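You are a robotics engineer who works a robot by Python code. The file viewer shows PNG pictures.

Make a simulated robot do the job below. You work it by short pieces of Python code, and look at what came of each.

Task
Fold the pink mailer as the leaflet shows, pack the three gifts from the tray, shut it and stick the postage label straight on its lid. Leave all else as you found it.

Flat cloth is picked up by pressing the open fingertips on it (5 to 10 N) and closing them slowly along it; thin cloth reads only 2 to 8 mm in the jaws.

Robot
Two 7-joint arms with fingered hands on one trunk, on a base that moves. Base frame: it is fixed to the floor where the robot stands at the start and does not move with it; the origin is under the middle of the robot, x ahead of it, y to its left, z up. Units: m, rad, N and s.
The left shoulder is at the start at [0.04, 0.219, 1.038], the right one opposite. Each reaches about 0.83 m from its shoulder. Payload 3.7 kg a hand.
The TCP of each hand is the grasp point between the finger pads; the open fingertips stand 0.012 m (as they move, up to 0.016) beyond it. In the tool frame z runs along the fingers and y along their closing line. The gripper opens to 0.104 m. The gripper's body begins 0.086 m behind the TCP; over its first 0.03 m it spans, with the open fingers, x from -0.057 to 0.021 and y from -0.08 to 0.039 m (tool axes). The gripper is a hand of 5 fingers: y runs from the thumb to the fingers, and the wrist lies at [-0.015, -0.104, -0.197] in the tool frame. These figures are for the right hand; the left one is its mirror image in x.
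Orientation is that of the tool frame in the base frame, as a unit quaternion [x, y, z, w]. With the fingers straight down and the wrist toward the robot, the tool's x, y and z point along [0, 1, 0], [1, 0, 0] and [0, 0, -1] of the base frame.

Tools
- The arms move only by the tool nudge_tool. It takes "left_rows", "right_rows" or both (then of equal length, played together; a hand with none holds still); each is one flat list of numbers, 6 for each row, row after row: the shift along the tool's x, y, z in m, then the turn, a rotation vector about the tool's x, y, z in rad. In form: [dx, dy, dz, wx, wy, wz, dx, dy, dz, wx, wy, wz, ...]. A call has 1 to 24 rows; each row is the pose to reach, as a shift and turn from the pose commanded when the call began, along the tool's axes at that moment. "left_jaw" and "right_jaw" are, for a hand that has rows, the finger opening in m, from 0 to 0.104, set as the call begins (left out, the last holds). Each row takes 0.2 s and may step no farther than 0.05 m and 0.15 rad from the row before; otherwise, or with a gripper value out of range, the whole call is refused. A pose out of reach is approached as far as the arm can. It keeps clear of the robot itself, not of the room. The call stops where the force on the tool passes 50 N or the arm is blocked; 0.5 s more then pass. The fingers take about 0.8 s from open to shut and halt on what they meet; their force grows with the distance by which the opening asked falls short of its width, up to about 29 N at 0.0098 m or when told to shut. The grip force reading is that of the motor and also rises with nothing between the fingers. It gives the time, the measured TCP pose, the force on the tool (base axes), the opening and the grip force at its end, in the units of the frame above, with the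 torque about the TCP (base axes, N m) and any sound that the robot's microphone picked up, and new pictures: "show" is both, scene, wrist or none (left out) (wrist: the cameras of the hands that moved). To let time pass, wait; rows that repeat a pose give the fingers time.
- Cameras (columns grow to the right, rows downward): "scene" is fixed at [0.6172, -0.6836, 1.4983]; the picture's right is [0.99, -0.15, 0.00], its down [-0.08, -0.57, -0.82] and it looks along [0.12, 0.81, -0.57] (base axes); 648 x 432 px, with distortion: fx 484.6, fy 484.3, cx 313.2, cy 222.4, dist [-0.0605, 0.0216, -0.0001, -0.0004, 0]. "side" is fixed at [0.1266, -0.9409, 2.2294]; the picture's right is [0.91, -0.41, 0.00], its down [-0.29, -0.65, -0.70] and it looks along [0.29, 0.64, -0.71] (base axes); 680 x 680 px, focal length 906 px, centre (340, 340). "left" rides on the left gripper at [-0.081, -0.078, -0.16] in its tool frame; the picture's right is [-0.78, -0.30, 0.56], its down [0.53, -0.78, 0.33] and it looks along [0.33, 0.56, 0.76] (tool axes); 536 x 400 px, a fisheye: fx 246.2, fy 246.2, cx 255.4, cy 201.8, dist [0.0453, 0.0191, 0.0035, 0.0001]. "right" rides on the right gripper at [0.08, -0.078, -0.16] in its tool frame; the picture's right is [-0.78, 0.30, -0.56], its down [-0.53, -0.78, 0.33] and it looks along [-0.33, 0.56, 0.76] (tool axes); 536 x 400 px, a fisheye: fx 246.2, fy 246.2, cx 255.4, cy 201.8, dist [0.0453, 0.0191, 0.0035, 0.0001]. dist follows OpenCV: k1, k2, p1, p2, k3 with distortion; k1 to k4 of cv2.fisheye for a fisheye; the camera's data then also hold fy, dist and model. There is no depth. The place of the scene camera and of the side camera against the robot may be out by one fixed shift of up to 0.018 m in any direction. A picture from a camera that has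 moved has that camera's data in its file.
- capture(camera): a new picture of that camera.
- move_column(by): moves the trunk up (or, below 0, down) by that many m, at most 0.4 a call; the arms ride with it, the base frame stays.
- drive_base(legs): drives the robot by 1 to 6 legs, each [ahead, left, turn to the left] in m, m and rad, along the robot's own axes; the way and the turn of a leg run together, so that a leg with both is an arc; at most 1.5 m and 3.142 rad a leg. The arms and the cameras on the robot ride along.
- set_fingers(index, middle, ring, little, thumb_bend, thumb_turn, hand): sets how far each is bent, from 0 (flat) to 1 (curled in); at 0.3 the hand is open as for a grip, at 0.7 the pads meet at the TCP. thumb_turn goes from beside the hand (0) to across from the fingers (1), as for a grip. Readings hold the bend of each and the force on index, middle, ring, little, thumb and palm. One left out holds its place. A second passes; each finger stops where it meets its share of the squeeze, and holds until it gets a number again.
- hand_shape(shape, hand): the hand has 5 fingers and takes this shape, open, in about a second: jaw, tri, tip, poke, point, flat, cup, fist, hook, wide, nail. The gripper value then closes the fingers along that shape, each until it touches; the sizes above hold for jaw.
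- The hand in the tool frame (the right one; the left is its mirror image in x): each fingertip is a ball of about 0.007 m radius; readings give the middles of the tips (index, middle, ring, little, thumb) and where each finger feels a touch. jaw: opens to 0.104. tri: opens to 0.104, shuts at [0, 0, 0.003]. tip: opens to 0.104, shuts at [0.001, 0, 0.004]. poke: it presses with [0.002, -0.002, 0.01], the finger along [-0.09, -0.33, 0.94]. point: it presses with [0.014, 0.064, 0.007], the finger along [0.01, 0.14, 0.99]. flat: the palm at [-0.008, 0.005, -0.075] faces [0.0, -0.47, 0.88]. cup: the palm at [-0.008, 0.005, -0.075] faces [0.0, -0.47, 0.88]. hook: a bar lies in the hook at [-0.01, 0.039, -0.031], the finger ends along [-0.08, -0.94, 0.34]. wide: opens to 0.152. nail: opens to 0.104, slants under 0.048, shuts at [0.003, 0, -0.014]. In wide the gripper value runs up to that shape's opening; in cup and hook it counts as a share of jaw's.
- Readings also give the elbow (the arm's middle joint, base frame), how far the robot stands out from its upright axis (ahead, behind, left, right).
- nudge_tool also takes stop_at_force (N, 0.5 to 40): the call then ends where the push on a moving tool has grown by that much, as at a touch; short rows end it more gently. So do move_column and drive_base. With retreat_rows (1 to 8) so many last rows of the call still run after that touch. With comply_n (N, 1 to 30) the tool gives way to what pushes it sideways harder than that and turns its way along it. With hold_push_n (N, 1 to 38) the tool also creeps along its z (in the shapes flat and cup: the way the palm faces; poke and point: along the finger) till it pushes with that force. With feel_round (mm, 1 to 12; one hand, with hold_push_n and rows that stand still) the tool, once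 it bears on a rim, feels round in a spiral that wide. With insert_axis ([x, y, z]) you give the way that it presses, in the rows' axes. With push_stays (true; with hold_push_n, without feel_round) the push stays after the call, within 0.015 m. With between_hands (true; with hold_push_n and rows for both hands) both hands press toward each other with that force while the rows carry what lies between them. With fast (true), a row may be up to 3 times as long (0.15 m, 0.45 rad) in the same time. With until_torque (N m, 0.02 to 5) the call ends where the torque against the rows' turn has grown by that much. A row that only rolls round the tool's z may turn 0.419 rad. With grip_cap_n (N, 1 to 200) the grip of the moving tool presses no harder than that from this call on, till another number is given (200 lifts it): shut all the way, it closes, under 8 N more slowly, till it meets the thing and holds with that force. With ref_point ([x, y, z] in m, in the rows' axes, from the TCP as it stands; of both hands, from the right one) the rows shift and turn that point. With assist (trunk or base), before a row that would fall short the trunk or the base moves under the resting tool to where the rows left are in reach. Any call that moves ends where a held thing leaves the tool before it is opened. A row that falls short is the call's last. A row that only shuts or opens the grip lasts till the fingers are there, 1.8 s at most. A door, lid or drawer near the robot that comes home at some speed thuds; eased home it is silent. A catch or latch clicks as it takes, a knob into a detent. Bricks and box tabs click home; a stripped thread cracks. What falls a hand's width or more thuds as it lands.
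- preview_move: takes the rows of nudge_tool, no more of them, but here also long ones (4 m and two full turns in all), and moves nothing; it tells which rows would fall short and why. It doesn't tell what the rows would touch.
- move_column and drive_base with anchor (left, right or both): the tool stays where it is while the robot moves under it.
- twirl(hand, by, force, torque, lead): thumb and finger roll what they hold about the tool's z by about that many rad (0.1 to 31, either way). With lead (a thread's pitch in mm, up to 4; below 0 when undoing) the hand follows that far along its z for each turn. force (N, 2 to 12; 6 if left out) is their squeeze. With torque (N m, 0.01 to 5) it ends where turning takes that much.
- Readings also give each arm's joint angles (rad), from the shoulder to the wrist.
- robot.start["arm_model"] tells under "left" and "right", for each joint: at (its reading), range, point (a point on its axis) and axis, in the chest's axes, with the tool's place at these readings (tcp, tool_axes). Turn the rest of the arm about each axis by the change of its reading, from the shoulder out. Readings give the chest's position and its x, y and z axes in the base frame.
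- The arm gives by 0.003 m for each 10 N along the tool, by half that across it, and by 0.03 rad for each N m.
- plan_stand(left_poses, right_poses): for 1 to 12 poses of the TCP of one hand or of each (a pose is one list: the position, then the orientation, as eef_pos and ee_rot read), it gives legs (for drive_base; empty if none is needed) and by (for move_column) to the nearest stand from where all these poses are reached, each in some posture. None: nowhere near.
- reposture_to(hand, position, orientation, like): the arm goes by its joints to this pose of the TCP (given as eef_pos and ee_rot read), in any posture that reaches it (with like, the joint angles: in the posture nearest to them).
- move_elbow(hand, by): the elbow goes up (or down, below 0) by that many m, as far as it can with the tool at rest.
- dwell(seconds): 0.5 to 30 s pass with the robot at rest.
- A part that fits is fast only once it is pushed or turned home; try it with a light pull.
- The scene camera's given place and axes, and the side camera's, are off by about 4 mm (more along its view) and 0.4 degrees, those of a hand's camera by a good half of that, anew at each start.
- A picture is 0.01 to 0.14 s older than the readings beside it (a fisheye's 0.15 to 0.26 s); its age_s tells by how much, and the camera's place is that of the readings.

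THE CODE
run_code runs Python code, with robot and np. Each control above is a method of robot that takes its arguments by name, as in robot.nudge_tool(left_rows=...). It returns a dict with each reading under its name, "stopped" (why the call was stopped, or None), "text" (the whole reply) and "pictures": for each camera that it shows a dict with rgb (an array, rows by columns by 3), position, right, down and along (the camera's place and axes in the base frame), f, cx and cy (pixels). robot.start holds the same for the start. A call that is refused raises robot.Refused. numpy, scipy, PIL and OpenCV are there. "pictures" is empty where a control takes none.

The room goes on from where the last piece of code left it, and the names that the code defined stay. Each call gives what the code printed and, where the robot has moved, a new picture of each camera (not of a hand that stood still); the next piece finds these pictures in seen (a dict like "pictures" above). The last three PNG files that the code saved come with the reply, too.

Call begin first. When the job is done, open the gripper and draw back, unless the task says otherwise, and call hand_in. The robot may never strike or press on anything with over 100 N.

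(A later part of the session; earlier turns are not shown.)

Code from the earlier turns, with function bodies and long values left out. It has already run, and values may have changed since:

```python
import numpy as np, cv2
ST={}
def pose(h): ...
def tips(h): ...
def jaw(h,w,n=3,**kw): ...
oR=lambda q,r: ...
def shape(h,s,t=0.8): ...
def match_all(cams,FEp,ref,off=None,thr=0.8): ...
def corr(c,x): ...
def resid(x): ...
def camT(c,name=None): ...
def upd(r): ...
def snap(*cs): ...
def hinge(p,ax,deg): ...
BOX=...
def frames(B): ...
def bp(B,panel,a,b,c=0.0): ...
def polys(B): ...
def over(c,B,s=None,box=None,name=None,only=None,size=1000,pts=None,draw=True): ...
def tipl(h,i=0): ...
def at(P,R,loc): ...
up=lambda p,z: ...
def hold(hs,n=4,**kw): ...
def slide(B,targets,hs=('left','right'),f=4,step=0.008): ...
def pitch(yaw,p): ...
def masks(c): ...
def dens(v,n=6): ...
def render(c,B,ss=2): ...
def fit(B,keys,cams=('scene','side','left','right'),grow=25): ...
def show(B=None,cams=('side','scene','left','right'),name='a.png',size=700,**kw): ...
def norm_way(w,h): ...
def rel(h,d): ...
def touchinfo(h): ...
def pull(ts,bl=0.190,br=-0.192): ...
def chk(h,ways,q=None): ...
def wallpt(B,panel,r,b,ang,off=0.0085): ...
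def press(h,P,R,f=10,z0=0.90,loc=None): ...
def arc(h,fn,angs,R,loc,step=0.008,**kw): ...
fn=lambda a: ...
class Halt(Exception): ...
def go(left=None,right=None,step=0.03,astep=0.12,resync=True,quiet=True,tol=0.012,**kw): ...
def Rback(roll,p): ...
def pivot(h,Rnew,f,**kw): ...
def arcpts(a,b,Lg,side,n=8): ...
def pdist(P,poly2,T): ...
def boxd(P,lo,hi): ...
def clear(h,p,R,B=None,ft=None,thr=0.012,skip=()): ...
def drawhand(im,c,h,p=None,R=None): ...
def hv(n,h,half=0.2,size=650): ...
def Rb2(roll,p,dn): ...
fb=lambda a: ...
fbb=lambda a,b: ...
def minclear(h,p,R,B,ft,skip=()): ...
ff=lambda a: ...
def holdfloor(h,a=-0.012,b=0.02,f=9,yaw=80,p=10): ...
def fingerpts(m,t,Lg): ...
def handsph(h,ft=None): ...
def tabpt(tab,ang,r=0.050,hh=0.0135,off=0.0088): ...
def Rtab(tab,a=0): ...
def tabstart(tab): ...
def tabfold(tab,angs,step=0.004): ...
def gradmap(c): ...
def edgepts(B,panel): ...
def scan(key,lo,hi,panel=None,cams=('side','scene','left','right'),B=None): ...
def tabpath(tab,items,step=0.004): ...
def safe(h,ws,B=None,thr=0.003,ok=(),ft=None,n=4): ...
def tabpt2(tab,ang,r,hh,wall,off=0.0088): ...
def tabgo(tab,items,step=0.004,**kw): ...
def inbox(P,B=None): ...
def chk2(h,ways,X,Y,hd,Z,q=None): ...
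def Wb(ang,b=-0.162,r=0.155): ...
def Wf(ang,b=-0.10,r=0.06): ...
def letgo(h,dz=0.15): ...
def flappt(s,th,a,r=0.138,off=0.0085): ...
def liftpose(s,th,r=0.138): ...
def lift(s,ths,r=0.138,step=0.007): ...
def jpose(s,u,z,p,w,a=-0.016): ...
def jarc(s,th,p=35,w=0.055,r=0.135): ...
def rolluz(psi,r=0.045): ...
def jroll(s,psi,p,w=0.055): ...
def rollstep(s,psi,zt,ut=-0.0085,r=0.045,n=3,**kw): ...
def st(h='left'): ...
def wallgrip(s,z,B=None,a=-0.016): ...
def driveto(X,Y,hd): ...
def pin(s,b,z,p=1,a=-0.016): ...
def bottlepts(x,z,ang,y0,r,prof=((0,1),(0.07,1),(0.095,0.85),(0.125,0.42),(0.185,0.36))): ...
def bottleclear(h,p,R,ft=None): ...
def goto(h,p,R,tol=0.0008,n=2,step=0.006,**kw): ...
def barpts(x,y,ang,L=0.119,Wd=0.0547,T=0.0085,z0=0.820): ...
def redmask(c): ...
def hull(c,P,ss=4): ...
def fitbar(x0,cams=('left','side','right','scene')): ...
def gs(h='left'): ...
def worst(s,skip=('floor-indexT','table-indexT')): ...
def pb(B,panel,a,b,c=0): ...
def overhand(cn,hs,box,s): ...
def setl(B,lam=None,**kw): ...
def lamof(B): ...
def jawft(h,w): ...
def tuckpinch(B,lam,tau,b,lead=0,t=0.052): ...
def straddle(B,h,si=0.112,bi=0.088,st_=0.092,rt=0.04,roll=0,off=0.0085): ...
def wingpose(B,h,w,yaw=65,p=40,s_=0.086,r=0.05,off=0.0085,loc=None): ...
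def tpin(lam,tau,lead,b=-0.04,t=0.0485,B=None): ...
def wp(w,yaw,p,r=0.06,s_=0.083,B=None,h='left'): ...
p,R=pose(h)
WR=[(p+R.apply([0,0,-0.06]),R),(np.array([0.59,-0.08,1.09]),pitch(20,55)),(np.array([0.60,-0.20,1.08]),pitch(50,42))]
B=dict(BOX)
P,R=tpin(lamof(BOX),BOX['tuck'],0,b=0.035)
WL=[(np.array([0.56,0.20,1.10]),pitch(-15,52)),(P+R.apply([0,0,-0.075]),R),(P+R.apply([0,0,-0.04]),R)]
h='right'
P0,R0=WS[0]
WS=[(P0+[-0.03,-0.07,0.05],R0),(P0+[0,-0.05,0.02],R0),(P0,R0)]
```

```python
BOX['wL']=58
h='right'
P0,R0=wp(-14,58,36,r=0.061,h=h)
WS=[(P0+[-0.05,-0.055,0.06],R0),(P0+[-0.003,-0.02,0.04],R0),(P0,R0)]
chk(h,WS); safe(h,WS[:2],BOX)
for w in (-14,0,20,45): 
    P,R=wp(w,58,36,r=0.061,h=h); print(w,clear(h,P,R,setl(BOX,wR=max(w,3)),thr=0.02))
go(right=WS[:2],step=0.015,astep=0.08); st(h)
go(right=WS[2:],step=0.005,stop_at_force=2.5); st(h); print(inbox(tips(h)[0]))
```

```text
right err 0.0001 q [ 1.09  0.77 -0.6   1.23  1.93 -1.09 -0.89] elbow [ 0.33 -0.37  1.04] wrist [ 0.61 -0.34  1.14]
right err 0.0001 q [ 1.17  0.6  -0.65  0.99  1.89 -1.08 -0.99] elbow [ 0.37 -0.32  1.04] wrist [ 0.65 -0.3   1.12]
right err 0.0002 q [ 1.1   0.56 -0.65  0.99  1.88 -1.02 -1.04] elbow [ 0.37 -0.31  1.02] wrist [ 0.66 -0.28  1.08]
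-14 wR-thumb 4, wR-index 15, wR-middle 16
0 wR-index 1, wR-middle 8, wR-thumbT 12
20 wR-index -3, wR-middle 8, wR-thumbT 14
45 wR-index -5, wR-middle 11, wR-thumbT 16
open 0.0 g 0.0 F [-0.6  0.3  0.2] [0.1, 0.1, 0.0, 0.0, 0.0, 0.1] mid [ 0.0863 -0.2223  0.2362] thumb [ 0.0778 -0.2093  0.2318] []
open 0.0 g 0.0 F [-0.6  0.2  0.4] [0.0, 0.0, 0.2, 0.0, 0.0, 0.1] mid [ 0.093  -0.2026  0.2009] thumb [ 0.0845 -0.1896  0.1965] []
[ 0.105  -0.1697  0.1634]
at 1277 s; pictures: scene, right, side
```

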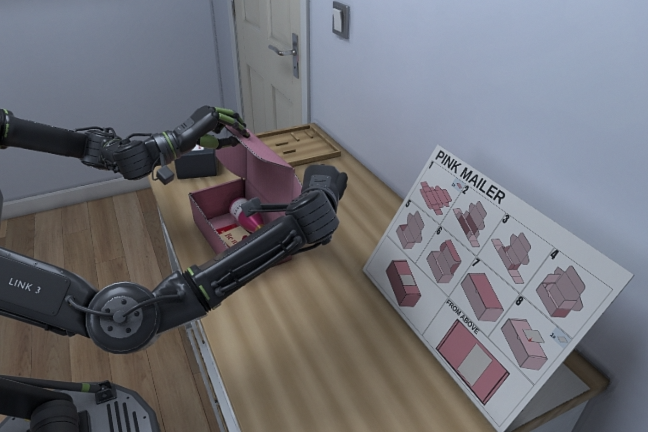

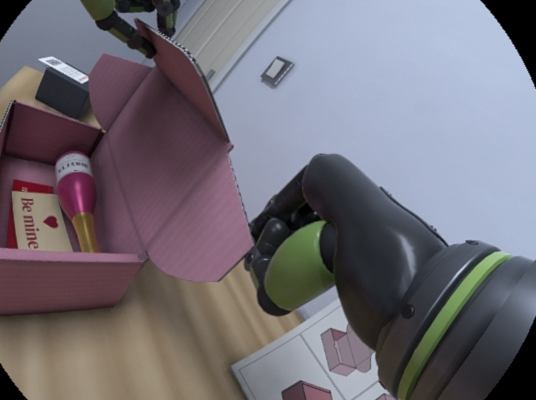

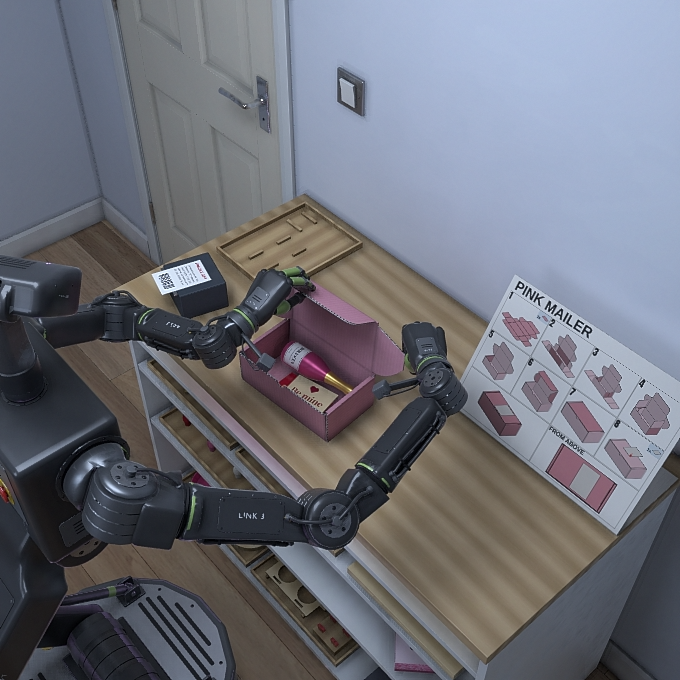

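```python
h='right'
WS=[wp(w,y,p,r=0.06,h=h) for w,y,p in ((0,60,38),(15,64,41),(30,68,44),(45,72,48))]
go(right=WS,step=0.004,astep=0.04,stop_at_force=5); st(h); st('left'); print(ST.get('right_touch'))
snap('scene','side','left','right')
B=setl(BOX,wR=45)
fit(B,['x','y','yaw','lid','wR'],grow=12); print(lamof(B))
show(B)
```

```text
open 0.0 g 0.1 F [ 1.3 -1.   0.8] [2.0, 0.1, 0.0, 0.0, 0.0, 0.0] mid [ 0.0397 -0.2021  0.2007] thumb [ 0.0287 -0.1908  0.1973] []
open 0.0018 g 14.8 F [-1.5  1.8  2.3] [9.2, 5.1, 0.0, 0.0, 13.3, 0.0] mid [0.0475 0.0426 0.241 ] thumb [0.0406 0.0332 0.2299] []
[[0.0114, 0.0056, -0.0182], None, None, None, None]
{'x': 0.6173, 'y': 0.0586, 'yaw': -0.0451, 'lid': -5.8647, 'wR': 27.4609} 11597 -> 5570
-8.435717806579877
at 1281 s; pictures: scene, right, side, a.png
```

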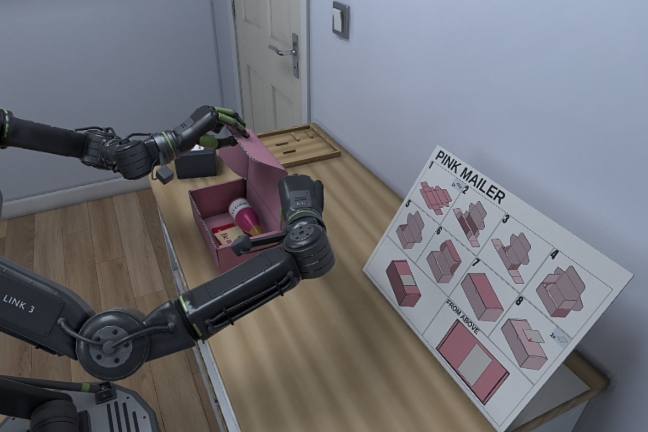

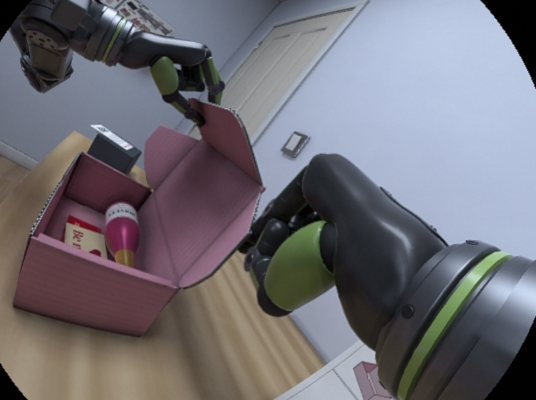

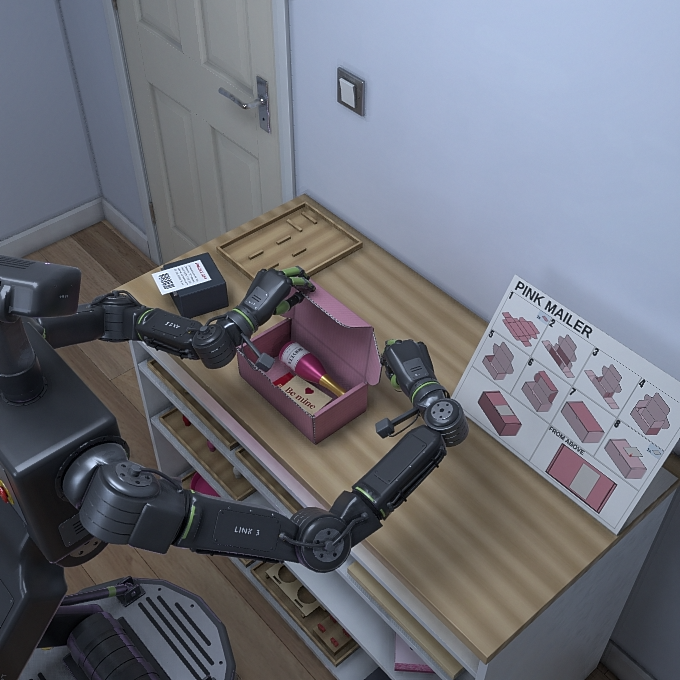

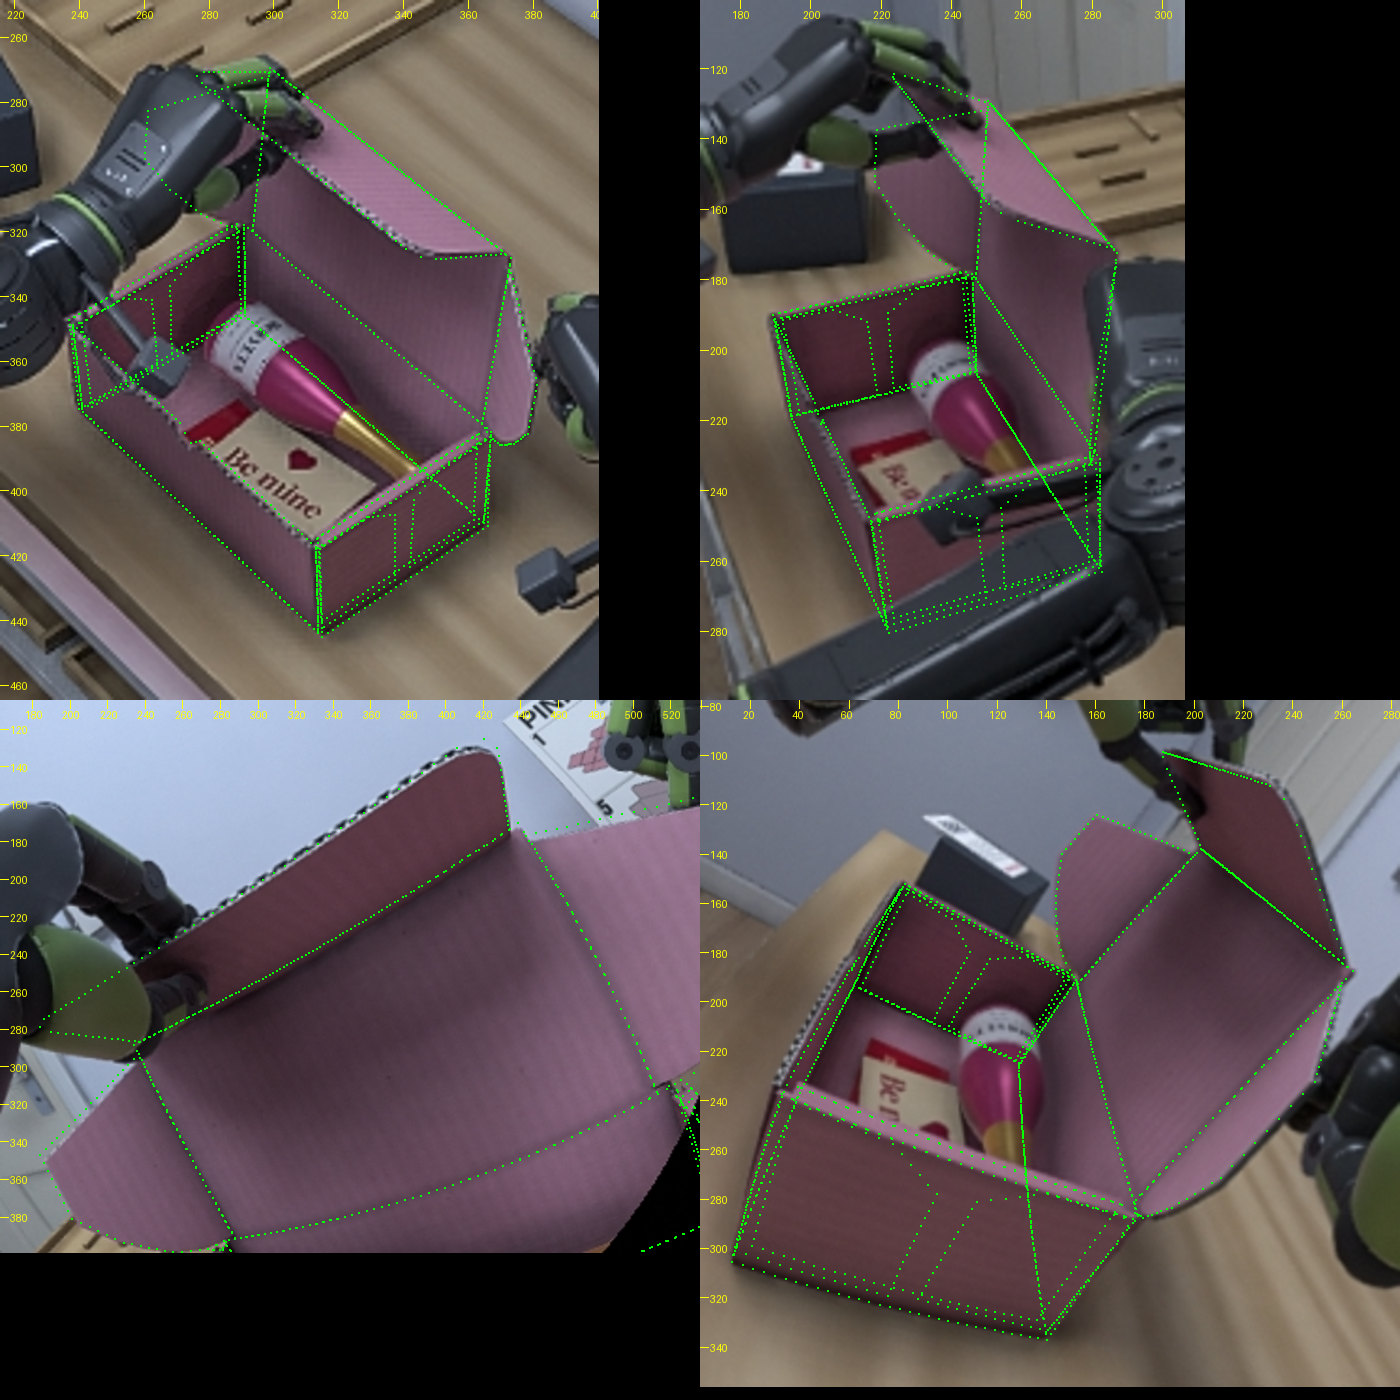

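```python
BOX.update(B)
h='right'
WS=[wp(w,y,p,r=r_,s_=0.081,h=h) for w,y,p,r_ in ((36,72,50,0.059),(50,72,54,0.058),(65,68,57,0.057))]
go(right=WS,step=0.004,astep=0.04,stop_at_force=5); st(h); st('left'); print(ST.get('right_touch'))
snap('scene','side','left','right')
B=setl(BOX,wR=62)
fit(B,['x','y','yaw','lid','wR'],grow=12); print(lamof(B))
scan('wR',40,90,B=B)
show(B)
```

```text
open 0.0 g 0.0 F [ 0.7 -1.7 -0.4] [2.3, 0.0, 0.0, 0.1, 0.0, 0.0] mid [ 0.029  -0.1866  0.1943] thumb [ 0.0177 -0.1753  0.1919] []
open 0.0016 g 14.9 F [-1.1  0.8  2.4] [8.7, 4.7, 0.1, 0.0, 12.7, 0.0] mid [0.0523 0.0434 0.2407] thumb [0.0464 0.0334 0.2296] []
[[0.0053, 0.006, 0.0115], None, None, None, None]
{'x': 0.613, 'y': 0.0633, 'yaw': -3.8053, 'lid': -6.6594, 'wR': 70.3086} 10157 -> 6282
-9.230376342671729
wR 62.0 {'side': (61.0, 1.06), 'scene': (88.0, 0.52), 'left': (69.0, 0.31), 'right': (63.0, 0.84)}
at 1284 s; pictures: scene, right, side, a.png
```

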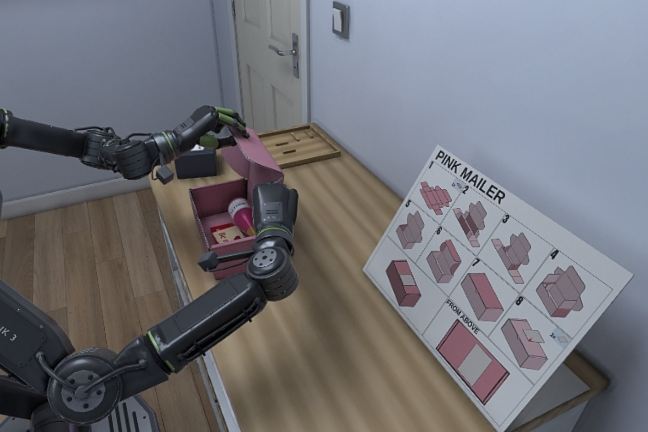

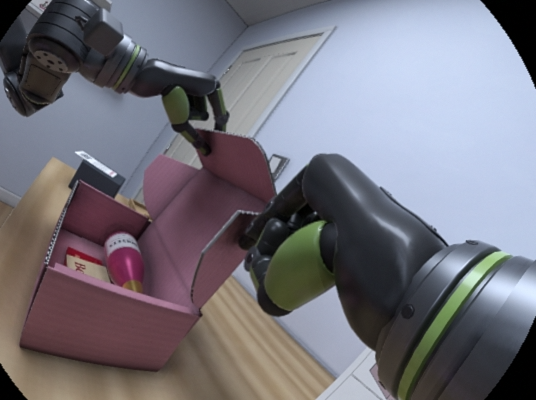

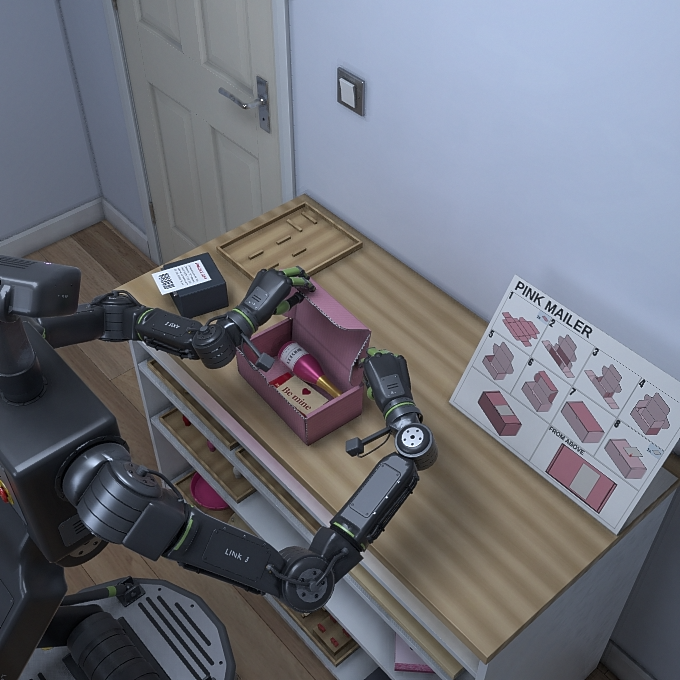

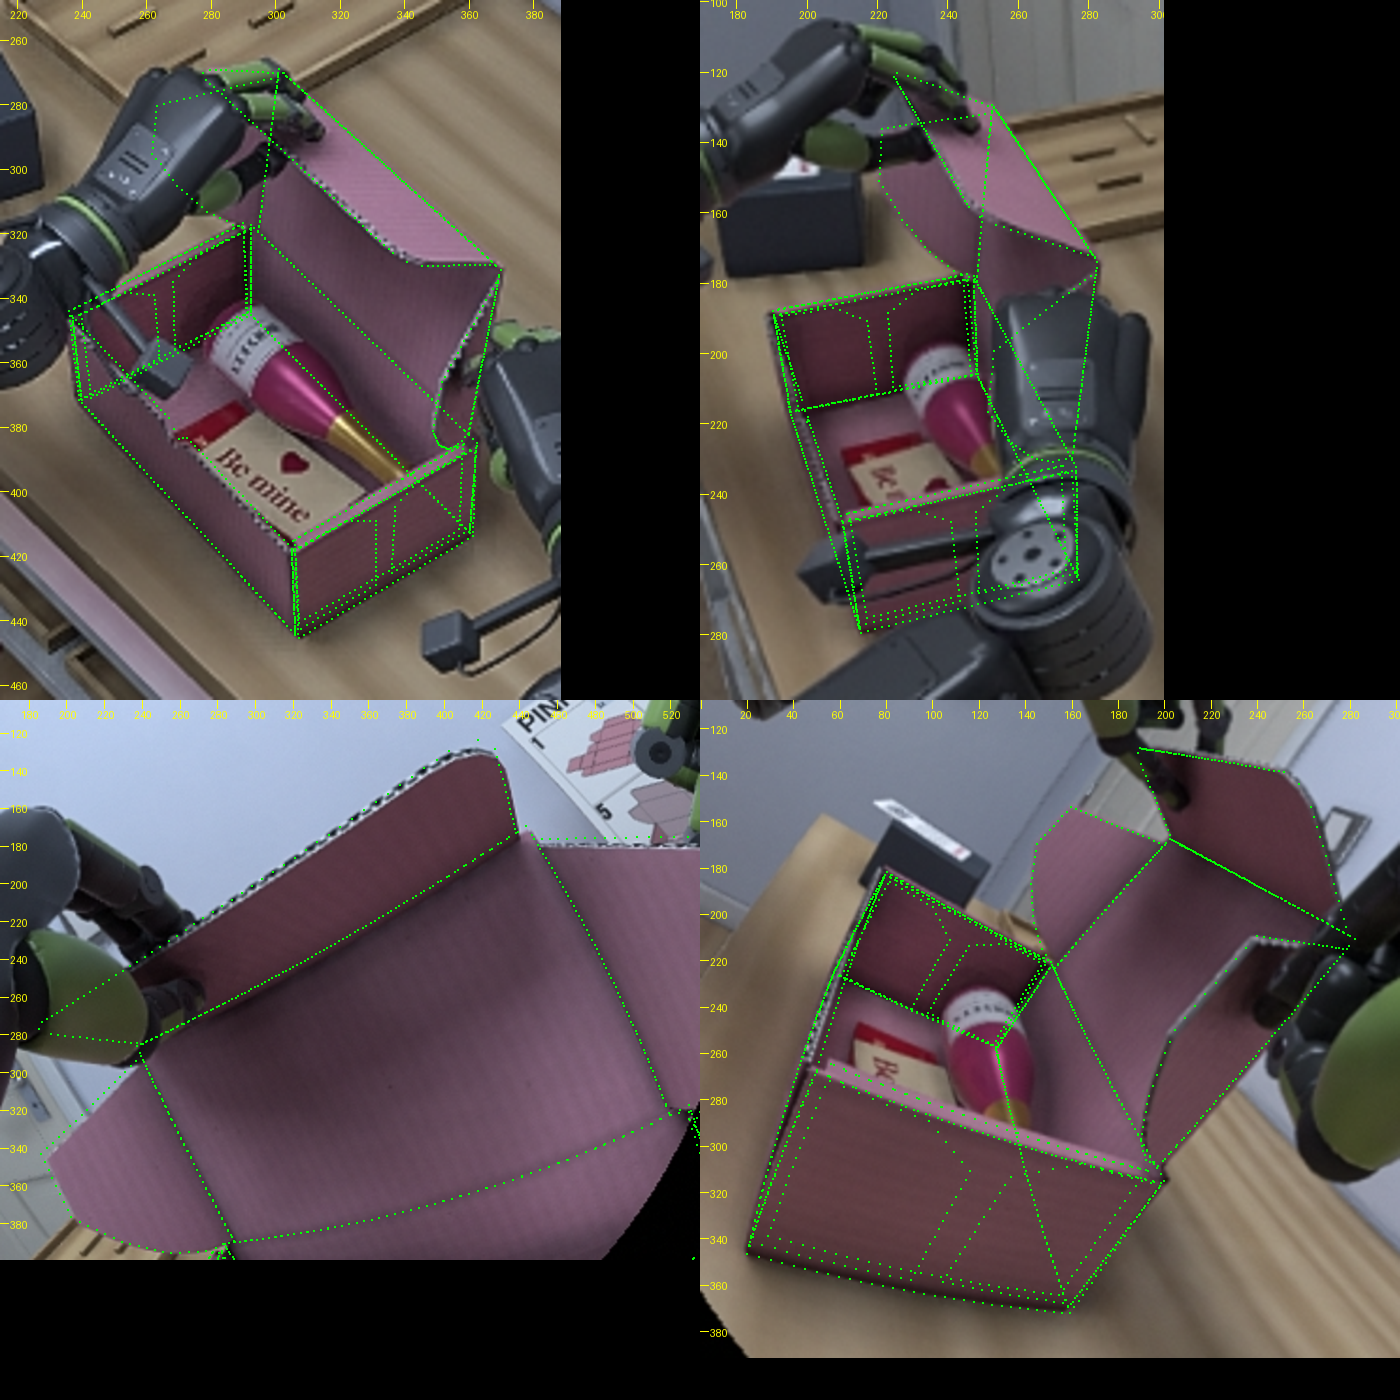

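```python
BOX.update(B)
h='right'
WS=[wp(w,y,p,r=0.057,s_=0.081,h=h) for w,y,p in ((76,66,58),(90,64,58))]
go(right=WS,step=0.004,astep=0.04,stop_at_force=5); st(h); st('left')
snap('scene','side','left','right')
B=setl(BOX,wR=88)
fit(B,['x','y','yaw','lid'],grow=12); print(lamof(B))
scan('wR',70,105,B=B,cams=('side','right'))
show(B)
```

```text
open 0.0 g 0.1 F [-2.  -2.2  0.3] [1.3, 0.0, 0.0, 0.0, 0.0, 0.0] mid [ 0.0186 -0.1678  0.1916] thumb [ 0.0073 -0.1565  0.1894] []
open 0.0007 g 15.2 F [-0.8  1.9  2.5] [8.8, 4.9, 0.0, 0.0, 12.5, 0.1] mid [0.0549 0.0408 0.2416] thumb [0.049  0.0324 0.2297] []
{'x': 0.6119, 'y': 0.0622, 'yaw': -3.6761, 'lid': -7.2752} 7324 -> 7216
-9.846196585305727
wR 91.0 {'side': (91.0, 0.71), 'right': (91.0, 0.74)}
at 1287 s; pictures: scene, right, side, a.png
```

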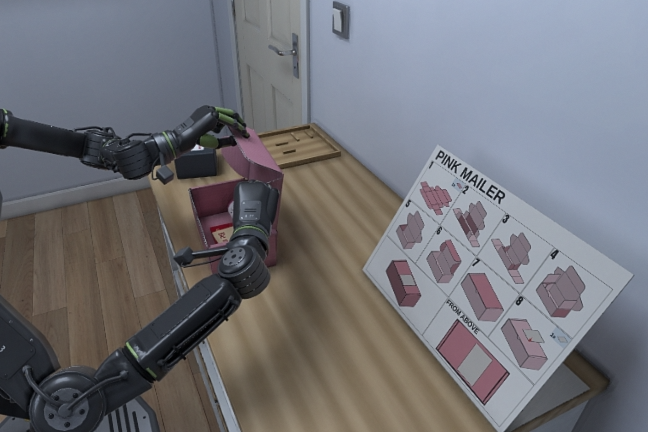

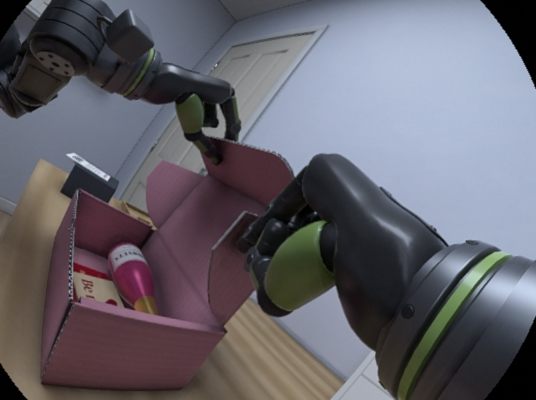

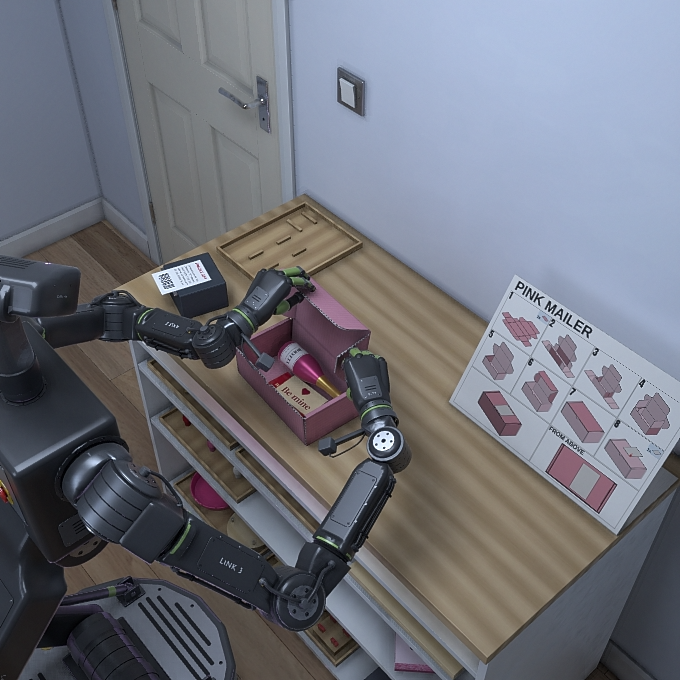

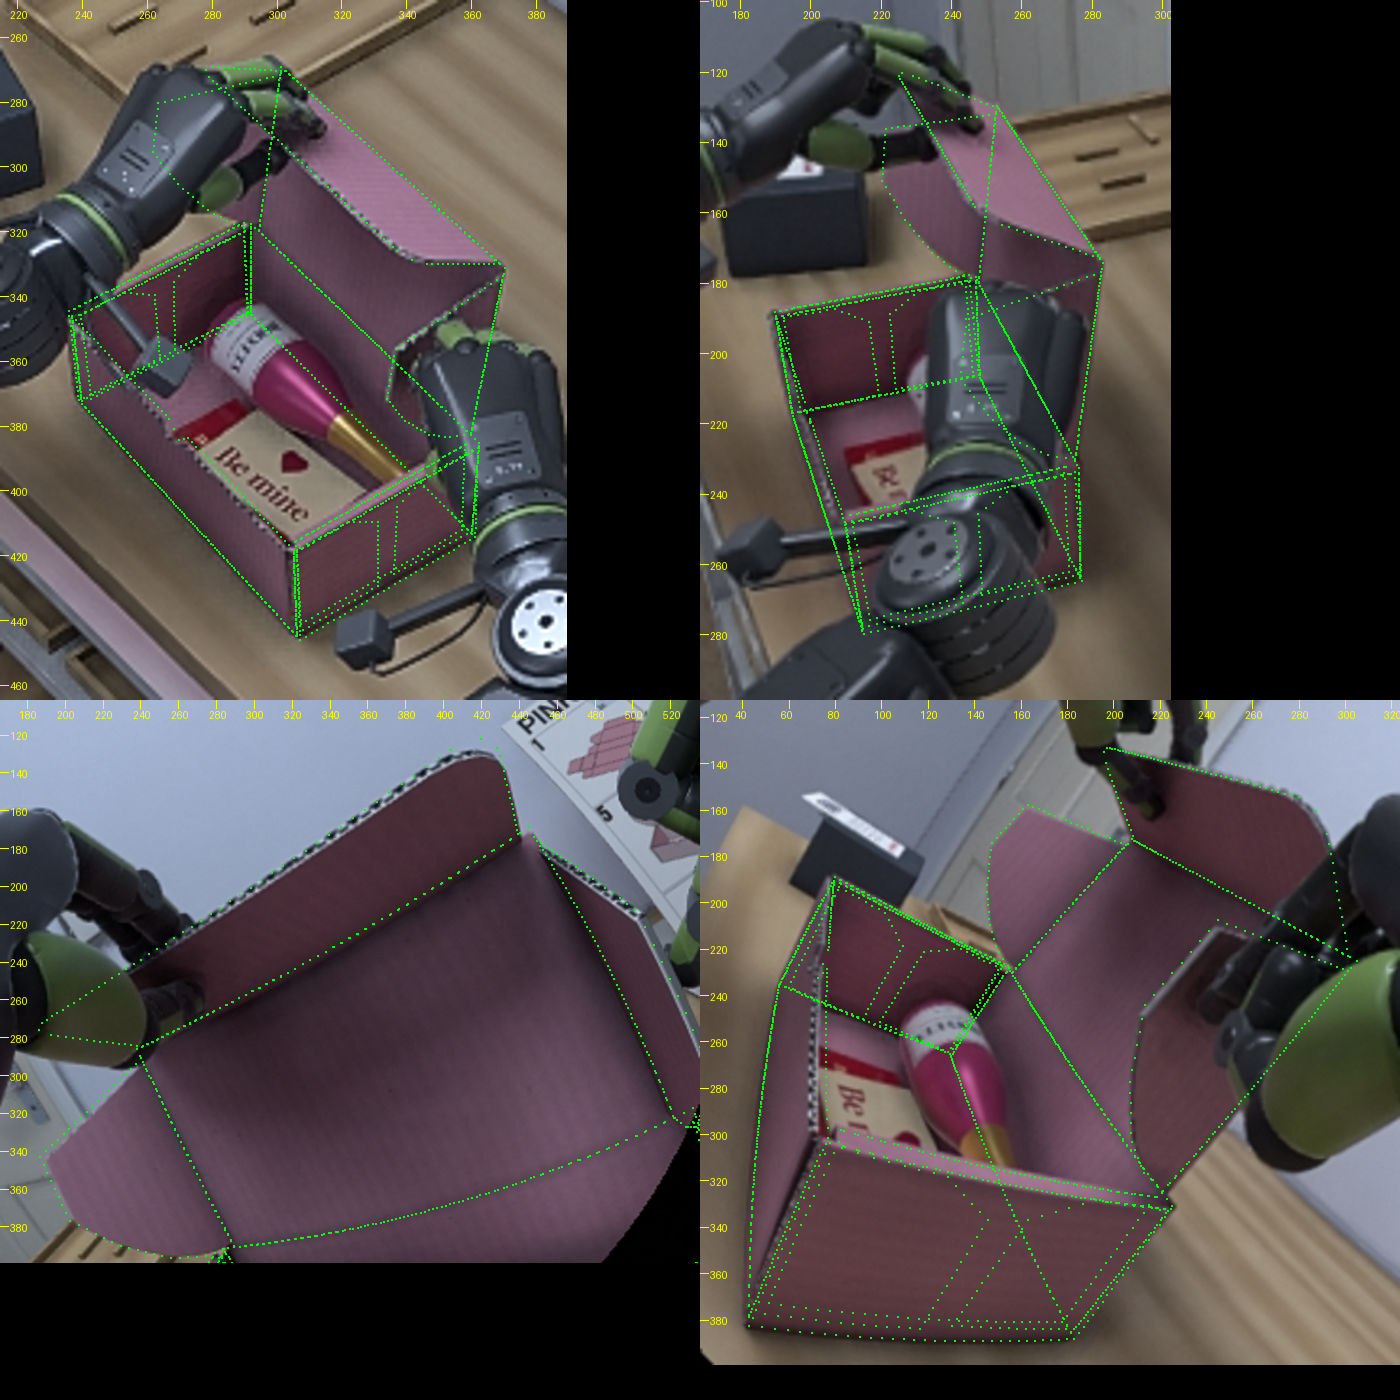

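```python
BOX.update(B)
h='right'
go(right=[wp(w,64,58,r=r_,s_=0.081,h=h) for w,r_ in ((75,0.057),(60,0.058),(48,0.06))],step=0.005)
p,R=pose(h)
go(right=[(p+[-0.02,-0.05,0.02],R),(np.array([0.57,-0.20,1.09]),pitch(45,35))],step=0.02,astep=0.08)
h='left'
jaw(h,0.03,n=3,grip_cap_n=200); st(h)
p,R=pose(h)
go(left=[(p+R.apply([0,0,-0.06]),R)],step=0.012)
WL=[(np.array([0.58,0.20,1.11]),pitch(-20,48)),(np.array([0.58,0.31,1.10]),pitch(-45,35))]
chk(h,WL); safe(h,WL,setl(BOX,wR=60))
go(left=WL,step=0.025,astep=0.08)
shape('left','jaw',0); shape('right','jaw')
snap('scene','side','left','right')
B=setl(BOX,wR=60)
fit(B,['x','y','yaw','lid','tuck'],grow=10); print(lamof(B))
scan('wR',45,80,B=B); scan('wL',45,80,B=B); scan('front',80,95,B=B); scan('tuck',60,80,B=B)
show(B)
```

```text
open 0.03 g 0.1 F [-0.1 -0.1  0.2] [0.0, 0.0, 0.0, 0.0, 0.1, 0.0] mid [0.0641 0.0426 0.2546] thumb [0.0447 0.0321 0.2146] []
left err 0.0002 q [ 1.02  0.96 -0.79  2.36  0.39 -1.03  1.  ] elbow [0.28 0.54 1.04] wrist [0.38 0.29 1.16]
left err 0.0002 q [ 1.18  1.32 -0.88  1.9   1.96 -0.68 -0.37] elbow [0.2  0.59 1.11] wrist [0.45 0.46 1.2 ]
{'x': 0.6114, 'y': 0.0629, 'yaw': -3.8197, 'lid': -6.063, 'tuck': 69.2228} 5635 -> 5078
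-8.633987470722795
wR 59.0 {'side': (59.0, 1.02), 'scene': (61.0, 0.99), 'left': (69.0, 0.59), 'right': (58.0, 1.04)}
wL 57.0 {'side': (58.0, 0.68), 'scene': (57.0, 0.37), 'left': (57.0, 0.95), 'right': (76.0, 0.87)}
front 89.0 {'side': (88.0, 1.08), 'scene': (89.0, 0.46), 'left': (88.0, 1.08), 'right': (90.0, 1.09)}
tuck 69.0 {'side': (69.0, 0.96), 'scene': (69.0, 0.71), 'left': (69.0, 0.66), 'right': (69.0, 0.99)}
at 1302 s; pictures: scene, right, left, side, a.png
```

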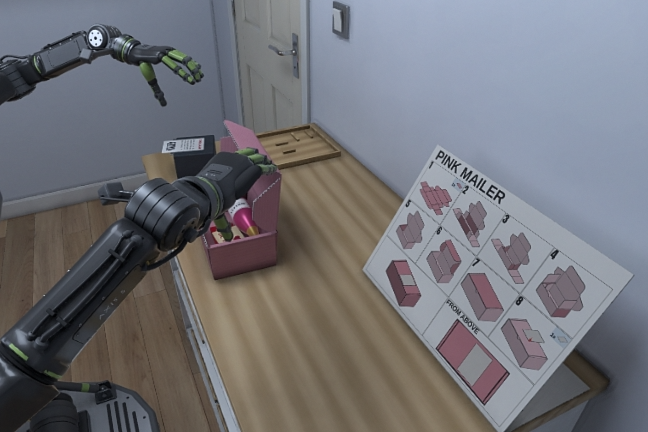

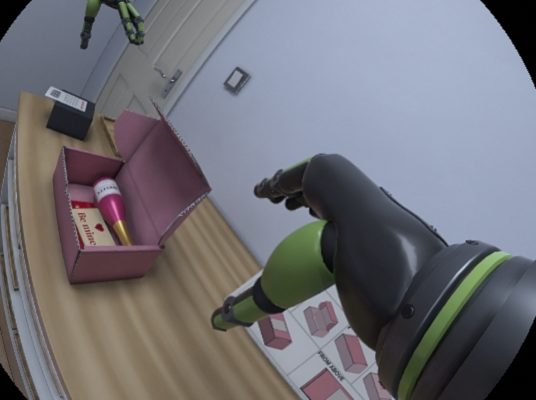

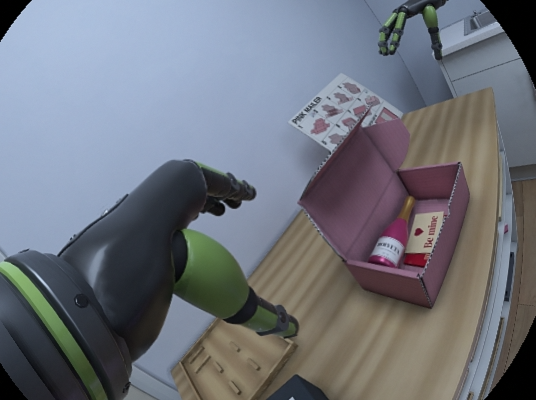

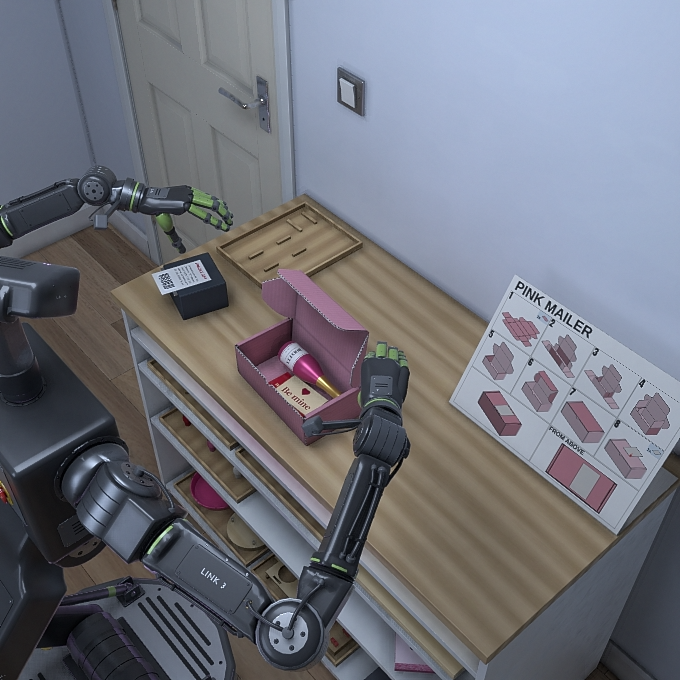

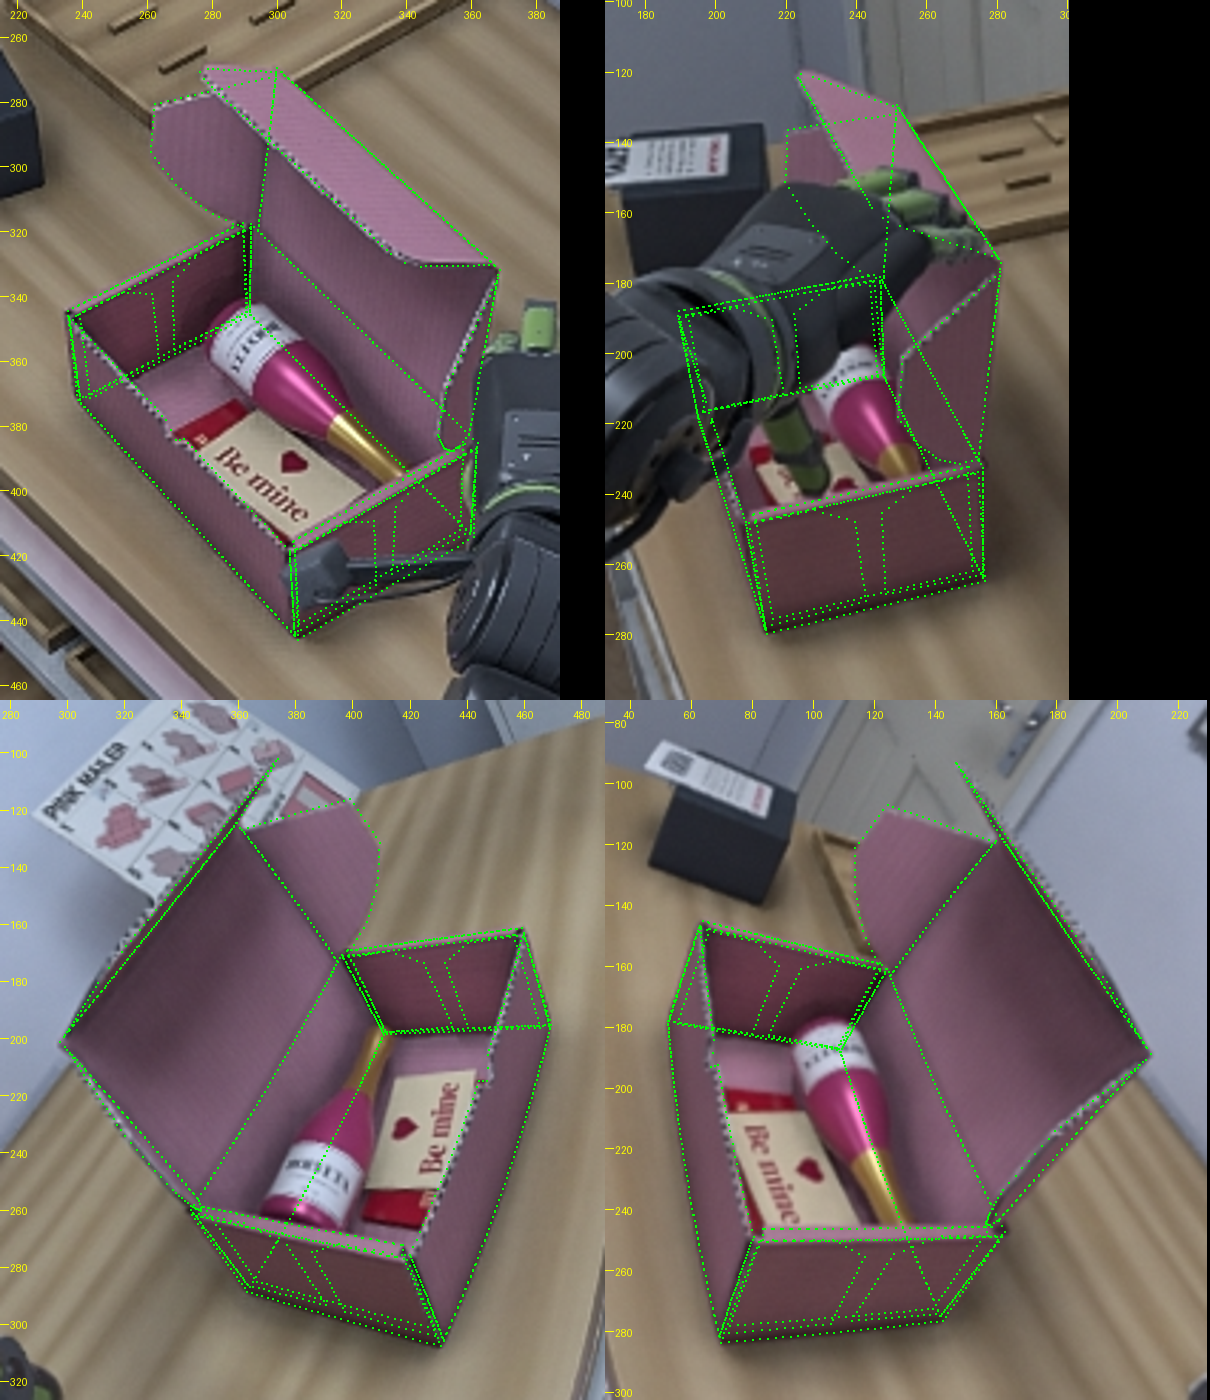

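```python
BOX.update(B)
SP=dict(si=0.105,bi=0.092,st_=0.086,rt=0.048,roll=-25)
def stpose(h,lam,w,B=None,wfin=94):
    B=B or BOX
    s=1 if h=='left' else -1; wk='wL' if s>0 else 'wR'
    Bf=setl(B,lam,wL=wfin,wR=wfin)
    (P,R),op,ft=straddle(Bf,h,**SP)
    Bw=setl(B,lam,wL=w,wR=w)
    T=bp(Bw,wk,0.150+SP['st_'],s*(0.112+SP['rt']),-0.0085)
    return (T-R.apply(ft[4]),R),op,ft
l0=lamof(BOX)
for h in ('left','right'):
    for lam,w in ((l0,44),(l0,58),(l0,75),(l0,94),(20,94),(45,94),(50,94)):
        (P,R),op,ft=stpose(h,lam,w)
        print(h,round(lam),w,np.round(P,3),'%.4f'%op,clear(h,P,R,setl(BOX,lam,wL=max(w,58),wR=max(w,58)),ft=ft,thr=0.012))
    chk(h,[stpose(h,l,w)[0] for l,w in ((l0,44),(l0,94),(10,94),(25,94),(45,94))])
```

```text
left -9 44 [0.709 0.2   0.999] 0.0499 wL-thumb 7
left -9 58 [0.699 0.193 1.001] 0.0499 wL-thumb -4
left -9 75 [0.691 0.182 1.002] 0.0499 lid-indexT 4, wL-thumb -2, wL-indexT 5
left -9 94 [0.685 0.167 1.002] 0.0499 lid-indexT -0, lid-middleT 7, tuck-index 9, wL-thumbT -0, wL-middleT 8, wL-index 12
left 20 94 [0.639 0.17  0.988] 0.0499 lid-indexT -0, lid-middleT 7, tuck-index 9, wL-thumbT -0, wL-middleT 8, wL-index 12
left 45 94 [0.608 0.172 0.959] 0.0499 lid-indexT -0, lid-middleT 7, tuck-index 9, wL-thumbT -0, wL-middleT 8, wL-index 12
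left 50 94 [0.603 0.172 0.951] 0.0499 lid-indexT -0, lid-middleT 7, tuck-index 9, tFL-thumb 11, oL-thumb 8, sL-thumb 7, iL-thumb 7, wL-thumbT -0, wL-middleT 8, wL-index 12
left err 0.0001 q [ 1.34  0.64 -1.07  1.21  1.66 -1.    0.17] elbow [0.37 0.46 1.08] wrist [0.63 0.35 1.15]
left err 0.0000 q [ 1.34  0.66 -1.11  1.37  1.58 -0.96  0.34] elbow [0.37 0.47 1.08] wrist [0.61 0.32 1.15]
left err 0.0001 q [ 1.19  0.85 -1.11  1.74  1.29 -0.62  0.46] elbow [0.32 0.51 1.06] wrist [0.54 0.32 1.11]
left err 0.0002 q [ 0.96  0.93 -1.02  1.92  0.86 -0.39  0.62] elbow [0.28 0.53 1.02] wrist [0.49 0.32 1.06]
left err 0.0000 q [ 0.48  0.85 -0.7   1.98  0.32 -0.12  0.65] elbow [0.23 0.52 0.94] wrist [0.45 0.33 0.98]
right -9 44 [ 0.689 -0.086  0.999] 0.0499 wR-thumb 7
right -9 58 [ 0.681 -0.078  1.001] 0.0499 wR-thumb -4
right -9 75 [ 0.674 -0.065  1.002] 0.0499 lid-indexT 4, wR-thumb -2, wR-indexT 5
right -9 94 [ 0.671 -0.05   1.002] 0.0499 lid-indexT -0, lid-middleT 7, tuck-index 9, wR-thumbT -0, wR-middleT 8, wR-index 12
right 20 94 [ 0.624 -0.047  0.988] 0.0499 lid-indexT -0, lid-middleT 7, tuck-index 9, wR-thumbT -0, wR-middleT 8, wR-index 12
right 45 94 [ 0.593 -0.045  0.959] 0.0499 lid-indexT -0, lid-middleT 7, tuck-index 9, wR-thumbT -0, wR-middleT 8, wR-index 12
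right 50 94 [ 0.589 -0.044  0.951] 0.0499 lid-indexT -0, lid-middleT 7, tuck-index 9, tFR-thumb 11, oR-thumb 8, sR-thumb 7, iR-thumb 7, wR-thumbT -0, wR-middleT 8, wR-index 12
right err 0.0001 q [ 1.17  0.72 -0.84  1.44  1.38 -1.07  0.42] elbow [ 0.35 -0.35  1.04] wrist [ 0.59 -0.22  1.15]
right err 0.0001 q [ 1.17  0.7  -0.87  1.56  1.3  -1.07  0.57] elbow [ 0.35 -0.34  1.04] wrist [ 0.58 -0.19  1.15]
right err 0.0000 q [ 0.97  0.85 -0.85  1.9   0.97 -0.8   0.7 ] elbow [ 0.31 -0.38  1.02] wrist [ 0.5  -0.18  1.11]
right err 0.0002 q [ 0.74  0.9  -0.78  2.07  0.56 -0.6   0.82] elbow [ 0.27 -0.39  0.98] wrist [ 0.45 -0.18  1.06]
right err 0.0000 q [ 0.3   0.79 -0.55  2.12 -0.02 -0.3   0.87] elbow [ 0.2  -0.37  0.91] wrist [ 0.41 -0.18  0.98]
at 1302 s; pictures: none, as the robot has not moved
```

```python
WW={}
for h in ('left','right'):
    (P,R),op,ft=stpose(h,l0,42)
    WW[h]=[(P+R.apply([0,0,-0.085]),R),(P+R.apply([0,0,-0.03]),R),(P,R)]
jaw('left',op,grip_cap_n=200); jaw('right',op,grip_cap_n=200)
for h in WW: print(np.round([tipl(h,i) for i in (0,4)],4)); safe(h,WW[h],BOX)
go(left=WW['left'][:2],right=WW['right'][:2],step=0.02,astep=0.08)
go(left=WW['left'][2:],right=WW['right'][2:],step=0.005,stop_at_force=2.5)
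for h in WW: goto(h,*WW[h][2]); st(h)
```

```text
[[-0.0061  0.0318  0.004 ]
 [ 0.0002 -0.0324  0.0024]]
[[ 0.0062  0.0321  0.004 ]
 [-0.0003 -0.0332  0.0034]]
at [0.7099 0.2037 1.0002] F [ 0.1 -1.   0.7] [0.0, 0.1, 0.0, 0.0, 0.1, 0.0]
open 0.0493 g 0.0 F [ 0.1 -1.   0.7] [0.0, 0.1, 0.0, 0.0, 0.1, 0.0] mid [0.123  0.144  0.1742] thumb [0.0584 0.1559 0.1725] []
at [ 0.6916 -0.0873  0.9969] F [-0.7 -0.8 -0.1] [0.0, 0.1, 0.0, 0.0, 0.1, 0.0]
open 0.0494 g 0.0 F [-0.7 -0.8 -0.1] [0.0, 0.1, 0.0, 0.0, 0.1, 0.0] mid [ 0.1236 -0.1409  0.1716] thumb [ 0.0587 -0.1532  0.1682] []
at 1316 s; pictures: scene, right, left, side
```

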